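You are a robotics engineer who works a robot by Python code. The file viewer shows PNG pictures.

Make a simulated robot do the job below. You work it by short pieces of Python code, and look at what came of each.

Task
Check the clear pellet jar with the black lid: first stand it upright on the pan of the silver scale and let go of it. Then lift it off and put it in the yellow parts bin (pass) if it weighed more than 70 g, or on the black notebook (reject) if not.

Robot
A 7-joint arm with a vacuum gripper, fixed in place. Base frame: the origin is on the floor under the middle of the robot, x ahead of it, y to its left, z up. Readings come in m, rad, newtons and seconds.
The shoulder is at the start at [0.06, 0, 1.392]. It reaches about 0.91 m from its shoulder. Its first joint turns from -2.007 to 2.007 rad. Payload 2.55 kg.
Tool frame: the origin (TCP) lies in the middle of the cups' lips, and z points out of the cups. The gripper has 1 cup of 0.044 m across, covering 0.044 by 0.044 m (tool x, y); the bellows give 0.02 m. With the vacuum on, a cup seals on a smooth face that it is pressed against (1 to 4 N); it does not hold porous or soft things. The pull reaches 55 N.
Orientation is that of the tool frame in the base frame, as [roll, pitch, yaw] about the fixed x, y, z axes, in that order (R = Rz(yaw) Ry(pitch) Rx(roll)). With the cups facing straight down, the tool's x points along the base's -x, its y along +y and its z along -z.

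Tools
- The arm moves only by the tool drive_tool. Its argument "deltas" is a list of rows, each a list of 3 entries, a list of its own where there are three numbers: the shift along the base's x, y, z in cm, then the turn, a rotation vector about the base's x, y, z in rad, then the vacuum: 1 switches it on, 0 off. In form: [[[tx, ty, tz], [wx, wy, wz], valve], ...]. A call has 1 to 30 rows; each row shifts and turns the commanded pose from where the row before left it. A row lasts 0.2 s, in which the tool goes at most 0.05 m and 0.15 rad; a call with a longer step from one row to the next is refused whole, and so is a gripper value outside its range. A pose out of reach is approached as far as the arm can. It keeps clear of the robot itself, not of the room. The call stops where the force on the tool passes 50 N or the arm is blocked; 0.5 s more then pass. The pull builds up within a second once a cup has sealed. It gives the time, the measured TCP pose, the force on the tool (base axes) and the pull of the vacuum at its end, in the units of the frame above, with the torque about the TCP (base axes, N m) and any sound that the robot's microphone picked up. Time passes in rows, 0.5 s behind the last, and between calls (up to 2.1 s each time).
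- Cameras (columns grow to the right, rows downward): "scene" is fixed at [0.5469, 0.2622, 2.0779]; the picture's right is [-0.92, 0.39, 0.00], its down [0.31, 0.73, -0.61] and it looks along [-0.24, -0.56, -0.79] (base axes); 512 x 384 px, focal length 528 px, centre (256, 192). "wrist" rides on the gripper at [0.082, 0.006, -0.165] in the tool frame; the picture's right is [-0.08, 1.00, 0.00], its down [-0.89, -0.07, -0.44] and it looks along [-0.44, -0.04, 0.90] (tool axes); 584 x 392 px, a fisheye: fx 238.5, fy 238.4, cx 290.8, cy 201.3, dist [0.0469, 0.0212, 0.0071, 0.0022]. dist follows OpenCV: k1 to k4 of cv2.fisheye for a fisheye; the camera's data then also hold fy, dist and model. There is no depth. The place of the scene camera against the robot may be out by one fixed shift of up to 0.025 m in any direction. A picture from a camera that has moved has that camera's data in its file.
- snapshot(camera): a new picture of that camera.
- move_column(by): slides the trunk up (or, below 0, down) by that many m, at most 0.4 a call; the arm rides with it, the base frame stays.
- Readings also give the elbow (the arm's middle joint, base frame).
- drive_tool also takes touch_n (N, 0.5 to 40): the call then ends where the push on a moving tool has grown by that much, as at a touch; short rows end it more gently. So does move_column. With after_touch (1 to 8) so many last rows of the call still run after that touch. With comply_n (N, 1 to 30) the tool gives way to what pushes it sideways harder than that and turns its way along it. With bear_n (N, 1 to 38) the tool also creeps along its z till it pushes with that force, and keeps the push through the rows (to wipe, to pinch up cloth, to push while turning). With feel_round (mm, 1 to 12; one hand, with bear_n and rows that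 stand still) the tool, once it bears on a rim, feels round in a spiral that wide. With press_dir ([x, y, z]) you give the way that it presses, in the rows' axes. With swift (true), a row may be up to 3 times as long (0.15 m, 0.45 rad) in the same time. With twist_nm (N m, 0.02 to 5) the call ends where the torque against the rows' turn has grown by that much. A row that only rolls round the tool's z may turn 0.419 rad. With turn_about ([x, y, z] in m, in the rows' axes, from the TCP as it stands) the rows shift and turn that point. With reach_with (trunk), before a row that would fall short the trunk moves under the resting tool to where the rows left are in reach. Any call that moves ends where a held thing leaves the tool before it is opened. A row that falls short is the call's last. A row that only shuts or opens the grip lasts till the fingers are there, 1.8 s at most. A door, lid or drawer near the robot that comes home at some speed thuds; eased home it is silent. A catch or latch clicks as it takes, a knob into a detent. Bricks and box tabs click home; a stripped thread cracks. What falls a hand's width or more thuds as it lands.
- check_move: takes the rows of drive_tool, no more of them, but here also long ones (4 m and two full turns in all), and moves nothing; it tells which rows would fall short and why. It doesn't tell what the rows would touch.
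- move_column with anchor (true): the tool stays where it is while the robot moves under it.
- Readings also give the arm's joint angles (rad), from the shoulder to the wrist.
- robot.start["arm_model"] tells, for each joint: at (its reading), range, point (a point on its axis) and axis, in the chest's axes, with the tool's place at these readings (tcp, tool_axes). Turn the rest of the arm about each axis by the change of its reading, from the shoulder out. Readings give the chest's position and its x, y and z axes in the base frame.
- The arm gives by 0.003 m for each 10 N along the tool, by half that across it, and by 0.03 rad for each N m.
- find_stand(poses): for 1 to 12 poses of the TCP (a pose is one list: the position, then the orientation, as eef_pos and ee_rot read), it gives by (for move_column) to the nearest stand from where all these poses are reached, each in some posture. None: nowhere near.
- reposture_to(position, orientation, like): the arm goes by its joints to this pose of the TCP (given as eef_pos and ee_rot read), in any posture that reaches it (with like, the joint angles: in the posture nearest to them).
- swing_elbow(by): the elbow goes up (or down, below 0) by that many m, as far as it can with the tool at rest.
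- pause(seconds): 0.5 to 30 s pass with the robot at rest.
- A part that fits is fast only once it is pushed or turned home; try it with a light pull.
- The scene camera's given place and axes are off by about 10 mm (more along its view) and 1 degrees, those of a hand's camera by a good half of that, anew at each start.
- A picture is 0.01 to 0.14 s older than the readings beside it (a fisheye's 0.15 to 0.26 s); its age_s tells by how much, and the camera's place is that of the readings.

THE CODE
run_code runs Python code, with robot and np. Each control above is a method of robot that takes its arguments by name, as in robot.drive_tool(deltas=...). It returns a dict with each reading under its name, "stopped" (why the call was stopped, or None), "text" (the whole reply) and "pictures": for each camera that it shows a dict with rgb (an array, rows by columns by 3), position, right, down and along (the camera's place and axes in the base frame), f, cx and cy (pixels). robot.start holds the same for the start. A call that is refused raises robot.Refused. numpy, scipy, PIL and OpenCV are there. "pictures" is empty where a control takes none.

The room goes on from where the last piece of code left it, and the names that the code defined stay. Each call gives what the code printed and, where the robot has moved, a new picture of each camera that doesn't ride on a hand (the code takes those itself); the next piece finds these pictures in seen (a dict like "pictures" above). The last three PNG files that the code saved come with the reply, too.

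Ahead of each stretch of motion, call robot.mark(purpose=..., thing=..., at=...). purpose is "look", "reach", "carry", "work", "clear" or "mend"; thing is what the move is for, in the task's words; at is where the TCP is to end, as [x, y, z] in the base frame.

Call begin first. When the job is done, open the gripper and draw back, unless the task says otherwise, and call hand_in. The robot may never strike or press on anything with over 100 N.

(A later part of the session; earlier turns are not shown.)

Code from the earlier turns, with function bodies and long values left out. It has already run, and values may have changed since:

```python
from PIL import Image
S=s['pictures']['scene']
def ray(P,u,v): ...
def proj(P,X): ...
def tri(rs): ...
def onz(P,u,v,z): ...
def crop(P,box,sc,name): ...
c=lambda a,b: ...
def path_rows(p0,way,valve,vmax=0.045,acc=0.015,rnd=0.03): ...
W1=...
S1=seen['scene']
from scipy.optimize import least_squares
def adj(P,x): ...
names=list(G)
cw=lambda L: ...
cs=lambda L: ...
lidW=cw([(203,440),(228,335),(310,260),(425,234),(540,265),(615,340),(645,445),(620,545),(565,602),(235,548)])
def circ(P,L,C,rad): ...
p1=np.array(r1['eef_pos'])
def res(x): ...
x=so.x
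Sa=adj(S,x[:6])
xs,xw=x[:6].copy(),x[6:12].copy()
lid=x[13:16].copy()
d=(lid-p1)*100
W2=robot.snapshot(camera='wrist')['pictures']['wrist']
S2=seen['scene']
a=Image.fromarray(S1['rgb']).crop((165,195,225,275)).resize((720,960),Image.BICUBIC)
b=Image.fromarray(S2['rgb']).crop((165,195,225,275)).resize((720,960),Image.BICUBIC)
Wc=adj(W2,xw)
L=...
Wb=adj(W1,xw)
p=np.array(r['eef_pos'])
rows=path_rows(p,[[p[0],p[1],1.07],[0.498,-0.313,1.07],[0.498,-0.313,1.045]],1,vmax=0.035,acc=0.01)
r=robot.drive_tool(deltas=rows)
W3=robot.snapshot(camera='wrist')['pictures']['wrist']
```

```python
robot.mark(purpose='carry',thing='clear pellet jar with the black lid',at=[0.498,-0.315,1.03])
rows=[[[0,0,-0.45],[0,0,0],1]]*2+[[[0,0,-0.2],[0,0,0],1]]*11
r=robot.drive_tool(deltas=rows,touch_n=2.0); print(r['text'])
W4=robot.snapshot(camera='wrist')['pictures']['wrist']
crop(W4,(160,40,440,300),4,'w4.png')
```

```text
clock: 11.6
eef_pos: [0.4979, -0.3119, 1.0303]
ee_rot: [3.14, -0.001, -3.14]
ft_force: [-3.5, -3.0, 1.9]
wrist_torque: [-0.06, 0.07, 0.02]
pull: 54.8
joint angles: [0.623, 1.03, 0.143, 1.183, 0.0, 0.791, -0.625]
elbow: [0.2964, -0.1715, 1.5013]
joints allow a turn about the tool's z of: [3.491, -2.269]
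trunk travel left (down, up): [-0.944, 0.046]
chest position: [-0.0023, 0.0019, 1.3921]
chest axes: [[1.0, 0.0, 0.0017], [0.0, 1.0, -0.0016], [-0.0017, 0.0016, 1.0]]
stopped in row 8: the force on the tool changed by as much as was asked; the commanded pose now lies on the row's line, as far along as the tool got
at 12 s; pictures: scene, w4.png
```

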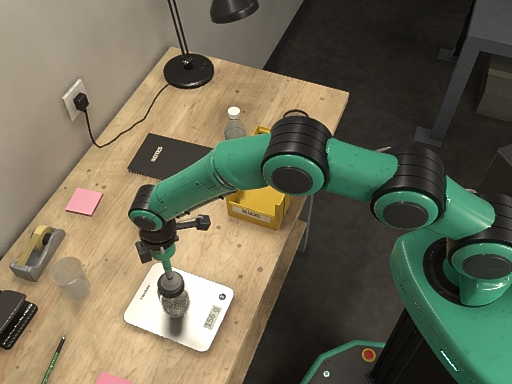

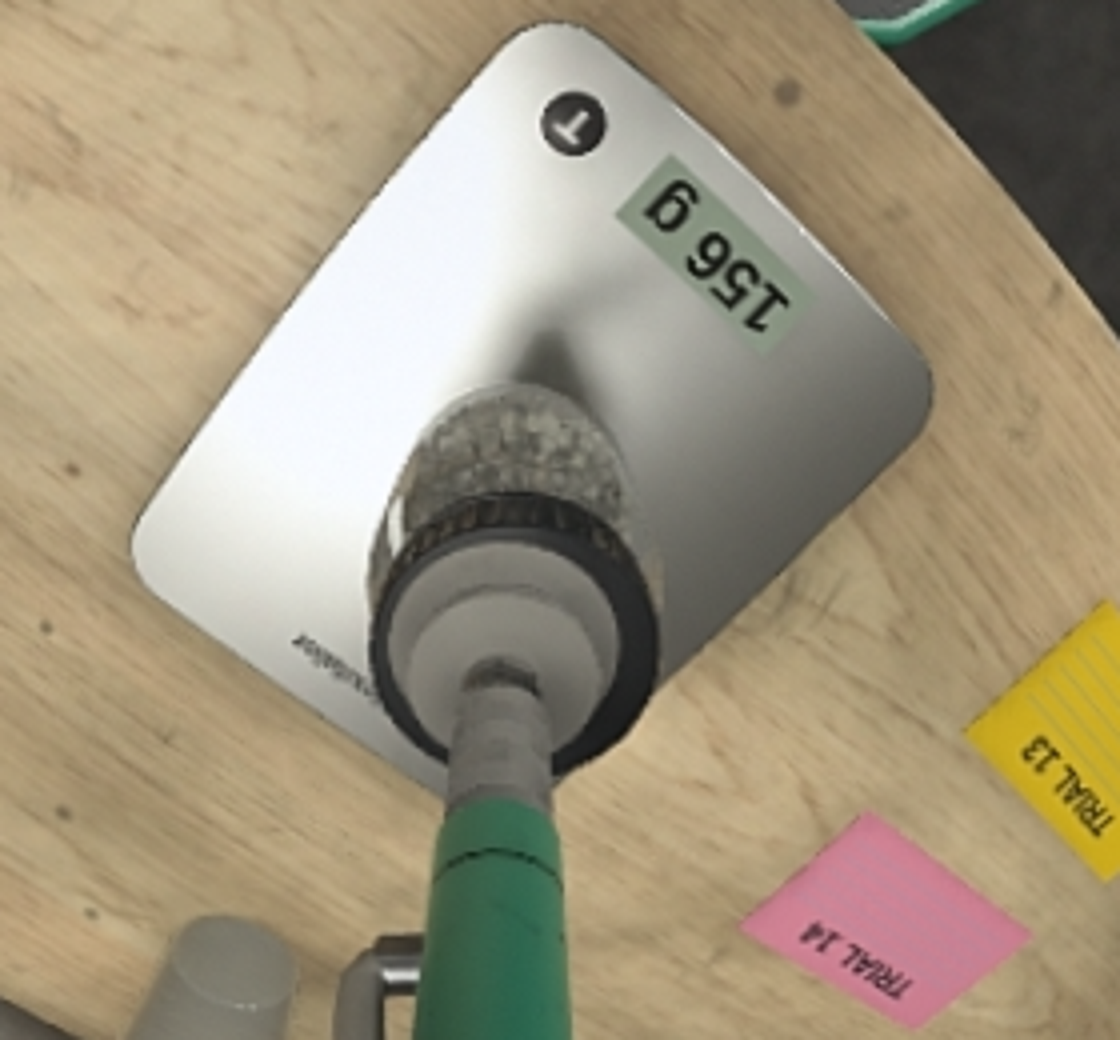

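```python
pset=np.array(r['eef_pos'])
robot.mark(purpose='clear',thing='clear pellet jar with the black lid',at=[0.498,-0.312,1.065])
rows=[[[0,0,0],[0,0,0],0]]*3+[[[0,0,dz],[0,0,0],0] for dz in (0.5,1.1,1.2,0.7)]
r=robot.drive_tool(deltas=rows); print(r['text'])
W5=robot.snapshot(camera='wrist')['pictures']['wrist']
r=robot.pause(seconds=1.5); print(r['text'])
W6=robot.snapshot(camera='wrist')['pictures']['wrist']
Image.fromarray(np.hstack([Image.fromarray(P['rgb']).crop((190,40,410,280)).resize((880,960),Image.BICUBIC).rotate(180) for P in (W5,W6)])).save('w5.png')
```

```text
clock: 13.9
eef_pos: [0.502, -0.3151, 1.0659]
ee_rot: [-3.141, -0.003, -3.14]
ft_force: [0.7, 0.3, -0.1]
wrist_torque: [0.0, -0.02, -0.01]
pull: 0.1
joint angles: [0.62, 0.951, 0.131, 1.222, 0.0, 0.84, -0.62]
elbow: [0.2938, -0.1649, 1.5263]
joints allow a turn about the tool's z of: [3.491, -2.269]
trunk travel left (down, up): [-0.944, 0.046]
chest position: [0.0012, -0.0004, 1.3916]
chest axes: [[1.0, 0.0, -0.0011], [0.0, 1.0, 0.0002], [0.0011, -0.0002, 1.0]]
clock: 15.4
eef_pos: [0.5018, -0.3152, 1.0656]
ee_rot: [3.14, -0.003, -3.14]
ft_force: [0.0, 0.4, 0.7]
mean force: [0.12, -0.06, 0.05]
wrist_torque: [-0.02, -0.01, -0.01]
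pull: 0.0
joint angles: [0.62, 0.953, 0.131, 1.22, 0.0, 0.84, -0.621]
elbow: [0.2926, -0.1647, 1.5232]
trunk travel left (down, up): [-0.944, 0.046]
chest position: [0.0013, -0.0005, 1.3916]
chest axes: [[1.0, 0.0, -0.0012], [0.0, 1.0, 0.0003], [0.0012, -0.0003, 1.0]]
at 15 s; pictures: scene, w5.png
```

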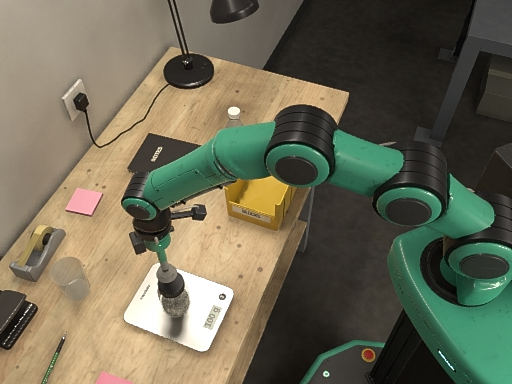

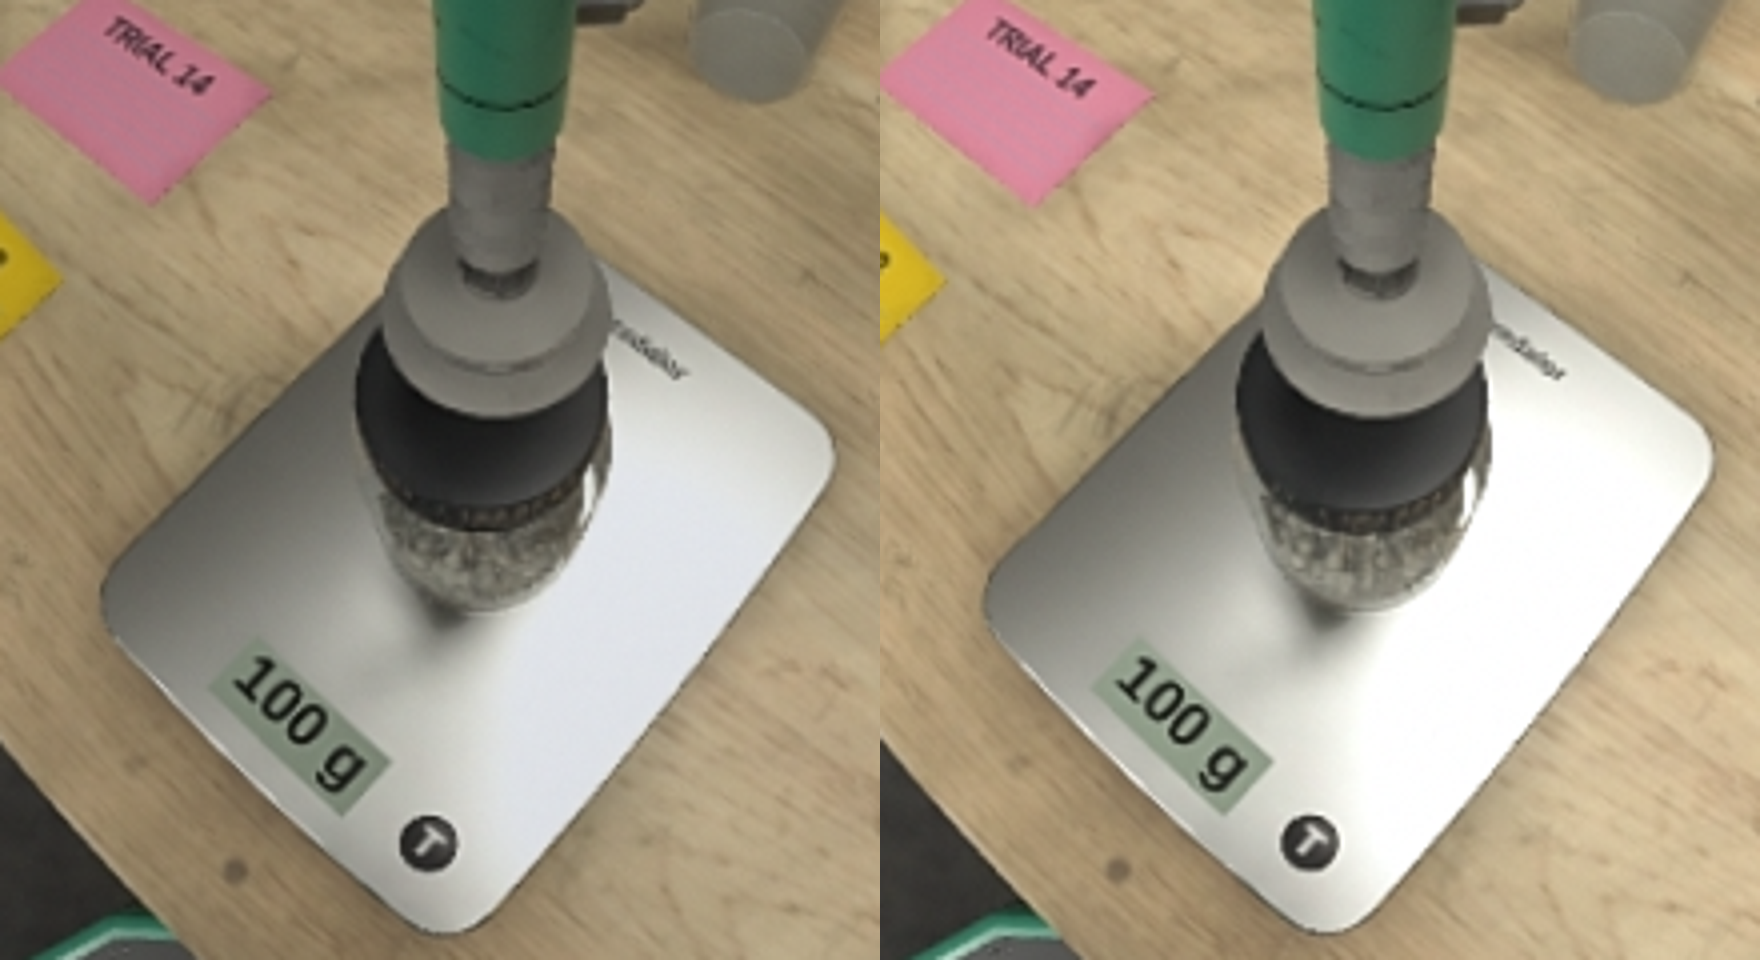

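```python
robot.mark(purpose='reach',thing='clear pellet jar with the black lid',at=[0.499,-0.312,1.031])
rows=[[[0.05,0.03,-1.3],[0,0,0],0]]*2+[[[0,0,-0.3],[0,0,0],1]]*6
r=robot.drive_tool(deltas=rows,touch_n=3.0); print(r['text'])
W7=robot.snapshot(camera='wrist')['pictures']['wrist']
crop(W7,(160,40,440,300),4,'w7.png')
bn=np.array([onz(Sa,p[0]/3,p[1]/3,1.020) for p in [(778,379),(925,421),(838,615),(675,562)]]); bc=bn.mean(0); print(bn,bc)
ax=(bn[2]+bn[3]-bn[0]-bn[1]); ax/=np.linalg.norm(ax); print(ax)
p=np.array(r['eef_pos'])
goal=bc+ax*0.02; front=bc+ax*0.17
way=[[p[0],p[1],1.10],[front[0],front[1],1.14],[goal[0],goal[1],1.12],[goal[0],goal[1],1.035]]
print(way)
rows=path_rows(p,way,1,vmax=0.04,acc=0.01,rnd=0.04)
print(len(rows),robot.check_move(deltas=rows)['text'])
```

```text
clock: 17.4
eef_pos: [0.5006, -0.314, 1.0373]
ee_rot: [-3.139, -0.003, -3.138]
ft_force: [3.4, -3.7, -1.5]
wrist_torque: [-0.1, -0.12, 0.01]
pull: 54.6
joint angles: [0.618, 1.014, 0.145, 1.183, -0.003, 0.803, -0.62]
elbow: [0.2973, -0.17, 1.5038]
joints allow a turn about the tool's z of: [3.491, -2.269]
trunk travel left (down, up): [-0.944, 0.046]
chest position: [-0.0013, 0.0032, 1.3906]
chest axes: [[1.0, 0.0, 0.0013], [0.0, 1.0, -0.0014], [-0.0013, 0.0014, 1.0]]
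stopped in row 4: the force on the tool changed by as much as was asked; the commanded pose now lies on the row's line, as far along as the tool got
[[ 0.1309 -0.6766  1.02  ]
 [ 0.0307 -0.576   1.02  ]
 [ 0.1922 -0.4119  1.02  ]
 [ 0.2944 -0.5157  1.02  ]] [ 0.1621 -0.545   1.02  ]
[0.707  0.7072 0.    ]
[[np.float64(0.5006), np.float64(-0.314), 1.1], [np.float64(0.28224978829227026), np.float64(-0.424814757701889), 1.14], [np.float64(0.17619362760600804), np.float64(-0.5308906304557331), 1.12], [np.float64(0.17619362760600804), np.float64(-0.5308906304557331), 1.035]]
17 every row is in reach
at 17 s; pictures: scene, w7.png
```

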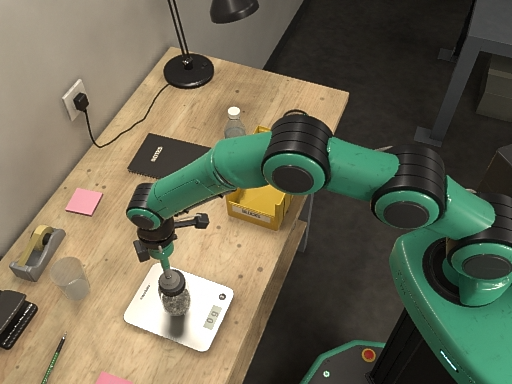

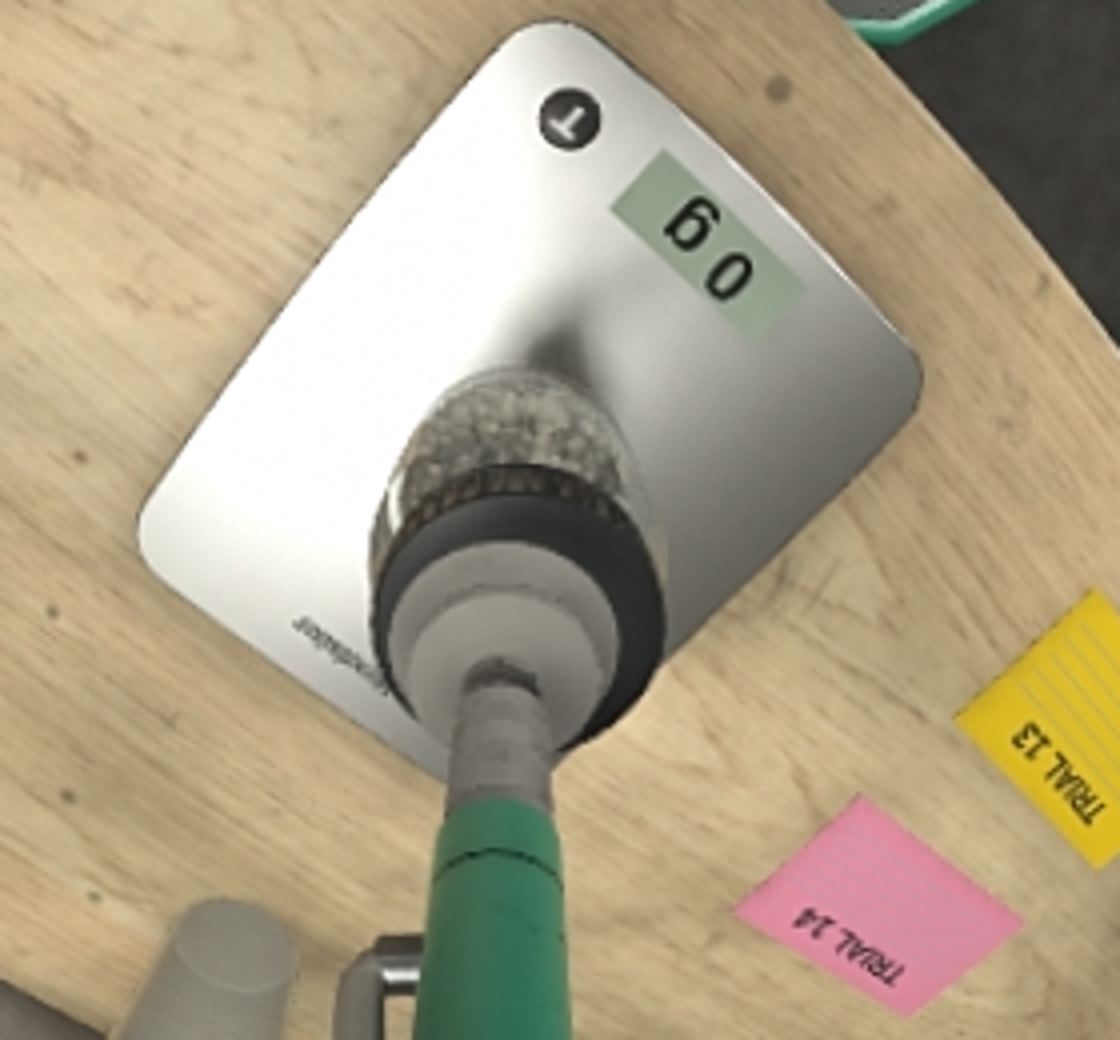

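```python
robot.mark(purpose='carry',thing='clear pellet jar with the black lid',at=[float(goal[0]),float(goal[1]),1.014])
way=[[p[0],p[1],1.10],[front[0]+0.003,front[1]-0.001,1.14],[goal[0]+0.003,goal[1]-0.001,1.12],[goal[0]+0.003,goal[1]-0.001,1.032]]
rows=path_rows(p,way,1,vmax=0.038,acc=0.009,rnd=0.04)
r=robot.drive_tool(deltas=rows); print(len(rows),r['text'])
W8=robot.snapshot(camera='wrist')['pictures']['wrist']
Image.fromarray(W8['rgb']).resize((1168,784),Image.LANCZOS).save('w8.png')
```

```text
18 clock: 21.4
eef_pos: [0.179, -0.5325, 1.0334]
ee_rot: [-3.136, 0.0, -3.137]
ft_force: [3.3, -3.2, -0.7]
wrist_torque: [-0.13, -0.09, 0.04]
pull: 54.8
joint angles: [1.347, 1.025, 0.171, 1.136, -0.002, 0.805, -1.351]
elbow: [0.1256, -0.285, 1.4954]
joints allow a turn about the tool's z of: [4.363, -1.571]
trunk travel left (down, up): [-0.944, 0.046]
chest position: [-0.0008, 0.0037, 1.3906]
chest axes: [[1.0, 0.0, 0.001], [0.0, 1.0, -0.0018], [-0.001, 0.0018, 1.0]]
at 21 s; pictures: scene, w8.png
```

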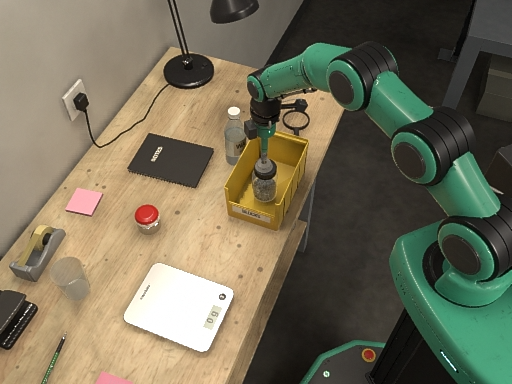

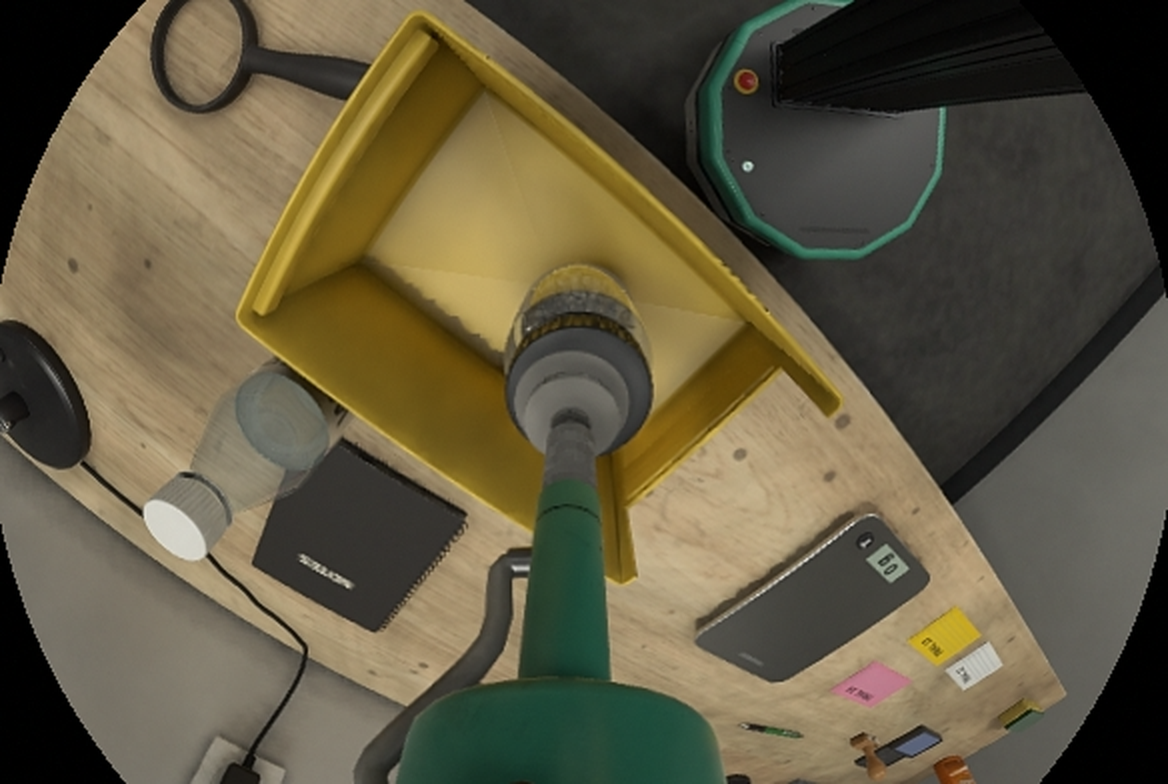

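```python
robot.mark(purpose='carry',thing='clear pellet jar with the black lid',at=[0.179,-0.532,1.014])
rows=[[[0,0,-0.45],[0,0,0],1]]*3+[[[0,0,-0.2],[0,0,0],1]]*9
r=robot.drive_tool(deltas=rows,touch_n=2.0); print(r['text'])
p=np.array(r['eef_pos'])
back=[p[0]-0.012,p[1]+0.055,1.15]
rows=[[[0,0,0],[0,0,0],0]]*3+path_rows(p,[[p[0],p[1],1.085],back],0,vmax=0.035,acc=0.009)
print(robot.check_move(deltas=rows)['text'])
```

```text
clock: 23.2
eef_pos: [0.1789, -0.531, 1.0159]
ee_rot: [-3.139, 0.0, -3.138]
ft_force: [3.4, -2.8, 0.7]
wrist_torque: [-0.01, -0.1, 0.04]
pull: 55.3
joint angles: [1.349, 1.065, 0.176, 1.112, -0.002, 0.791, -1.351]
elbow: [0.1234, -0.2912, 1.4857]
joints allow a turn about the tool's z of: [4.363, -1.571]
trunk travel left (down, up): [-0.944, 0.046]
chest position: [-0.0023, 0.003, 1.3912]
chest axes: [[1.0, 0.0, 0.0011], [0.0, 1.0, -0.0021], [-0.0011, 0.0021, 1.0]]
stopped in row 6: the force on the tool changed by as much as was asked; the commanded pose now lies on the row's line, as far along as the tool got
every row is in reach
at 23 s; pictures: scene
```

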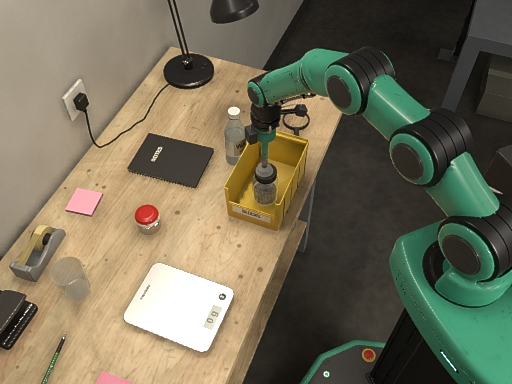

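```python
robot.mark(purpose='clear',thing='clear pellet jar with the black lid',at=[float(v) for v in back])
r=robot.drive_tool(deltas=rows); print(r['text'])
W9=robot.snapshot(camera='wrist')['pictures']['wrist']; S9=robot.snapshot(camera='scene')['pictures']['scene']
Image.fromarray(W9['rgb']).resize((1168,784),Image.LANCZOS).save('w9.png')
Image.fromarray(np.hstack([Image.fromarray(P['rgb']).crop((100,90,330,360)).resize((805,945),Image.BICUBIC) for P in (S,S9)])).save('s9.png')
```

```text
clock: 26.8
eef_pos: [0.1687, -0.4768, 1.1487]
ee_rot: [-3.139, 0.0, -3.138]
ft_force: [-0.1, -0.2, 0.1]
wrist_torque: [-0.01, 0.0, 0.01]
pull: 0.0
joint angles: [1.346, 0.595, 0.213, 1.484, 0.0, 0.848, -1.349]
elbow: [0.1111, -0.2193, 1.6037]
joints allow a turn about the tool's z of: [4.363, -1.571]
trunk travel left (down, up): [-0.944, 0.046]
chest position: [-0.0006, -0.0013, 1.3918]
chest axes: [[1.0, 0.0, 0.0002], [0.0, 1.0, 0.0008], [-0.0002, -0.0008, 1.0]]
at 27 s; pictures: scene, w9.png, s9.png
```

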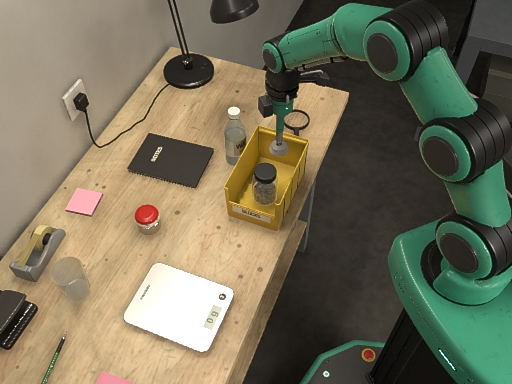

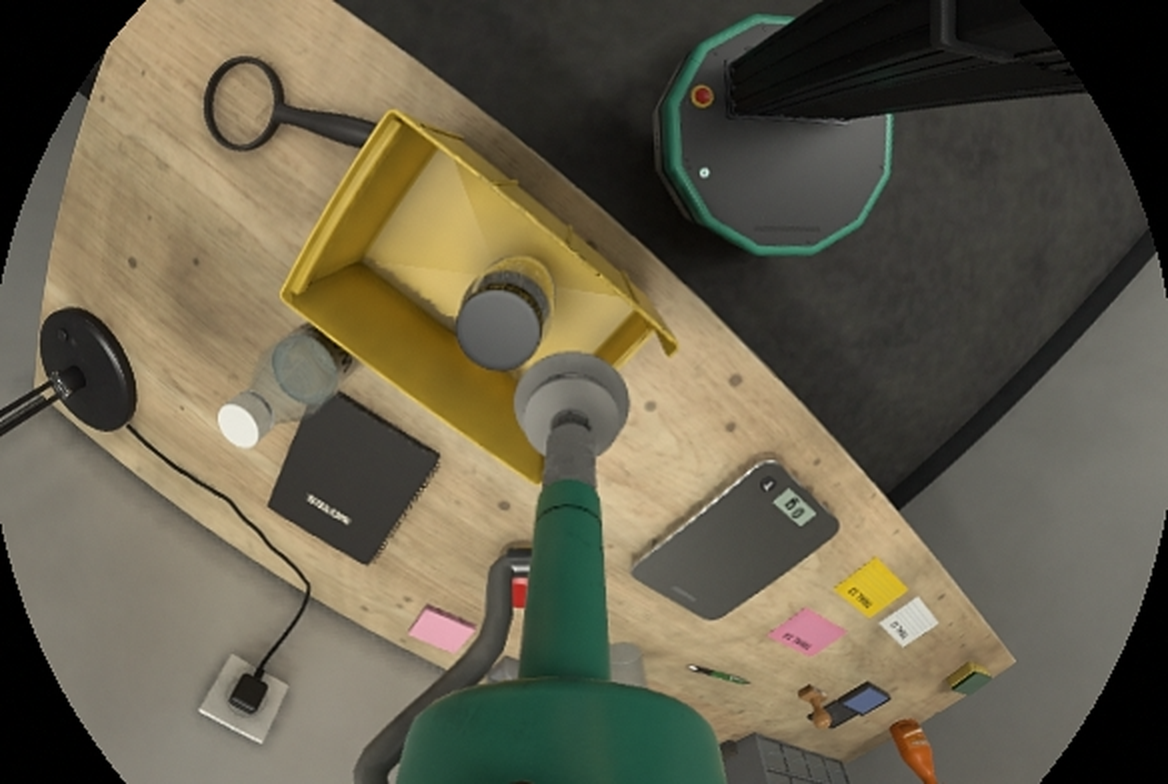

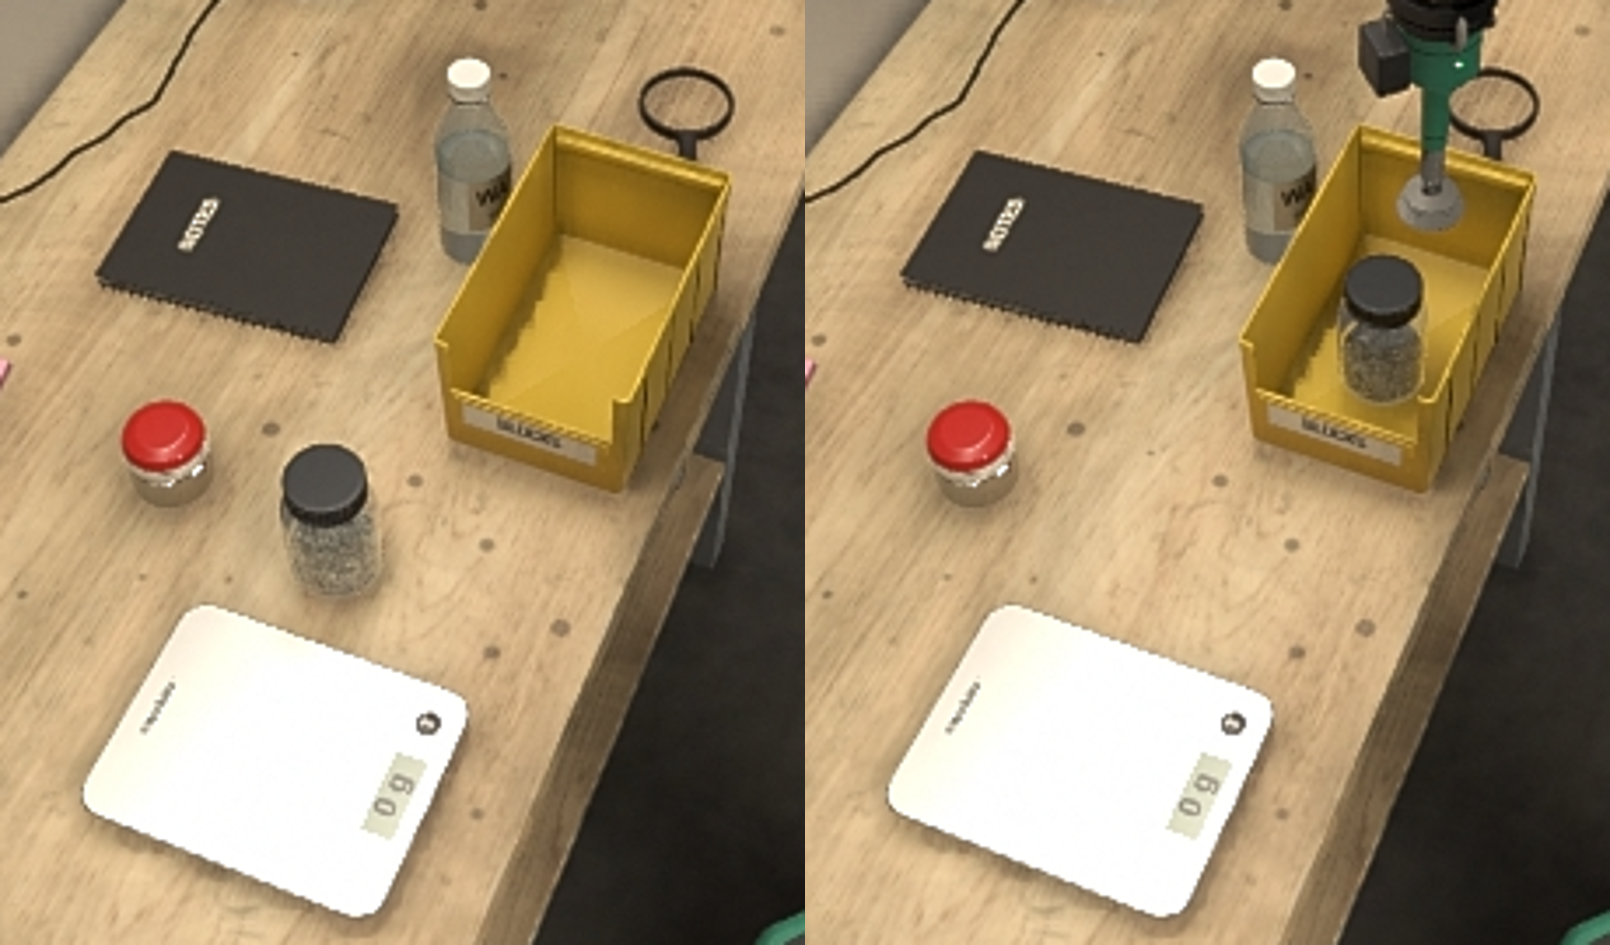

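Request:
hand_in()

```text
Handed in.
```

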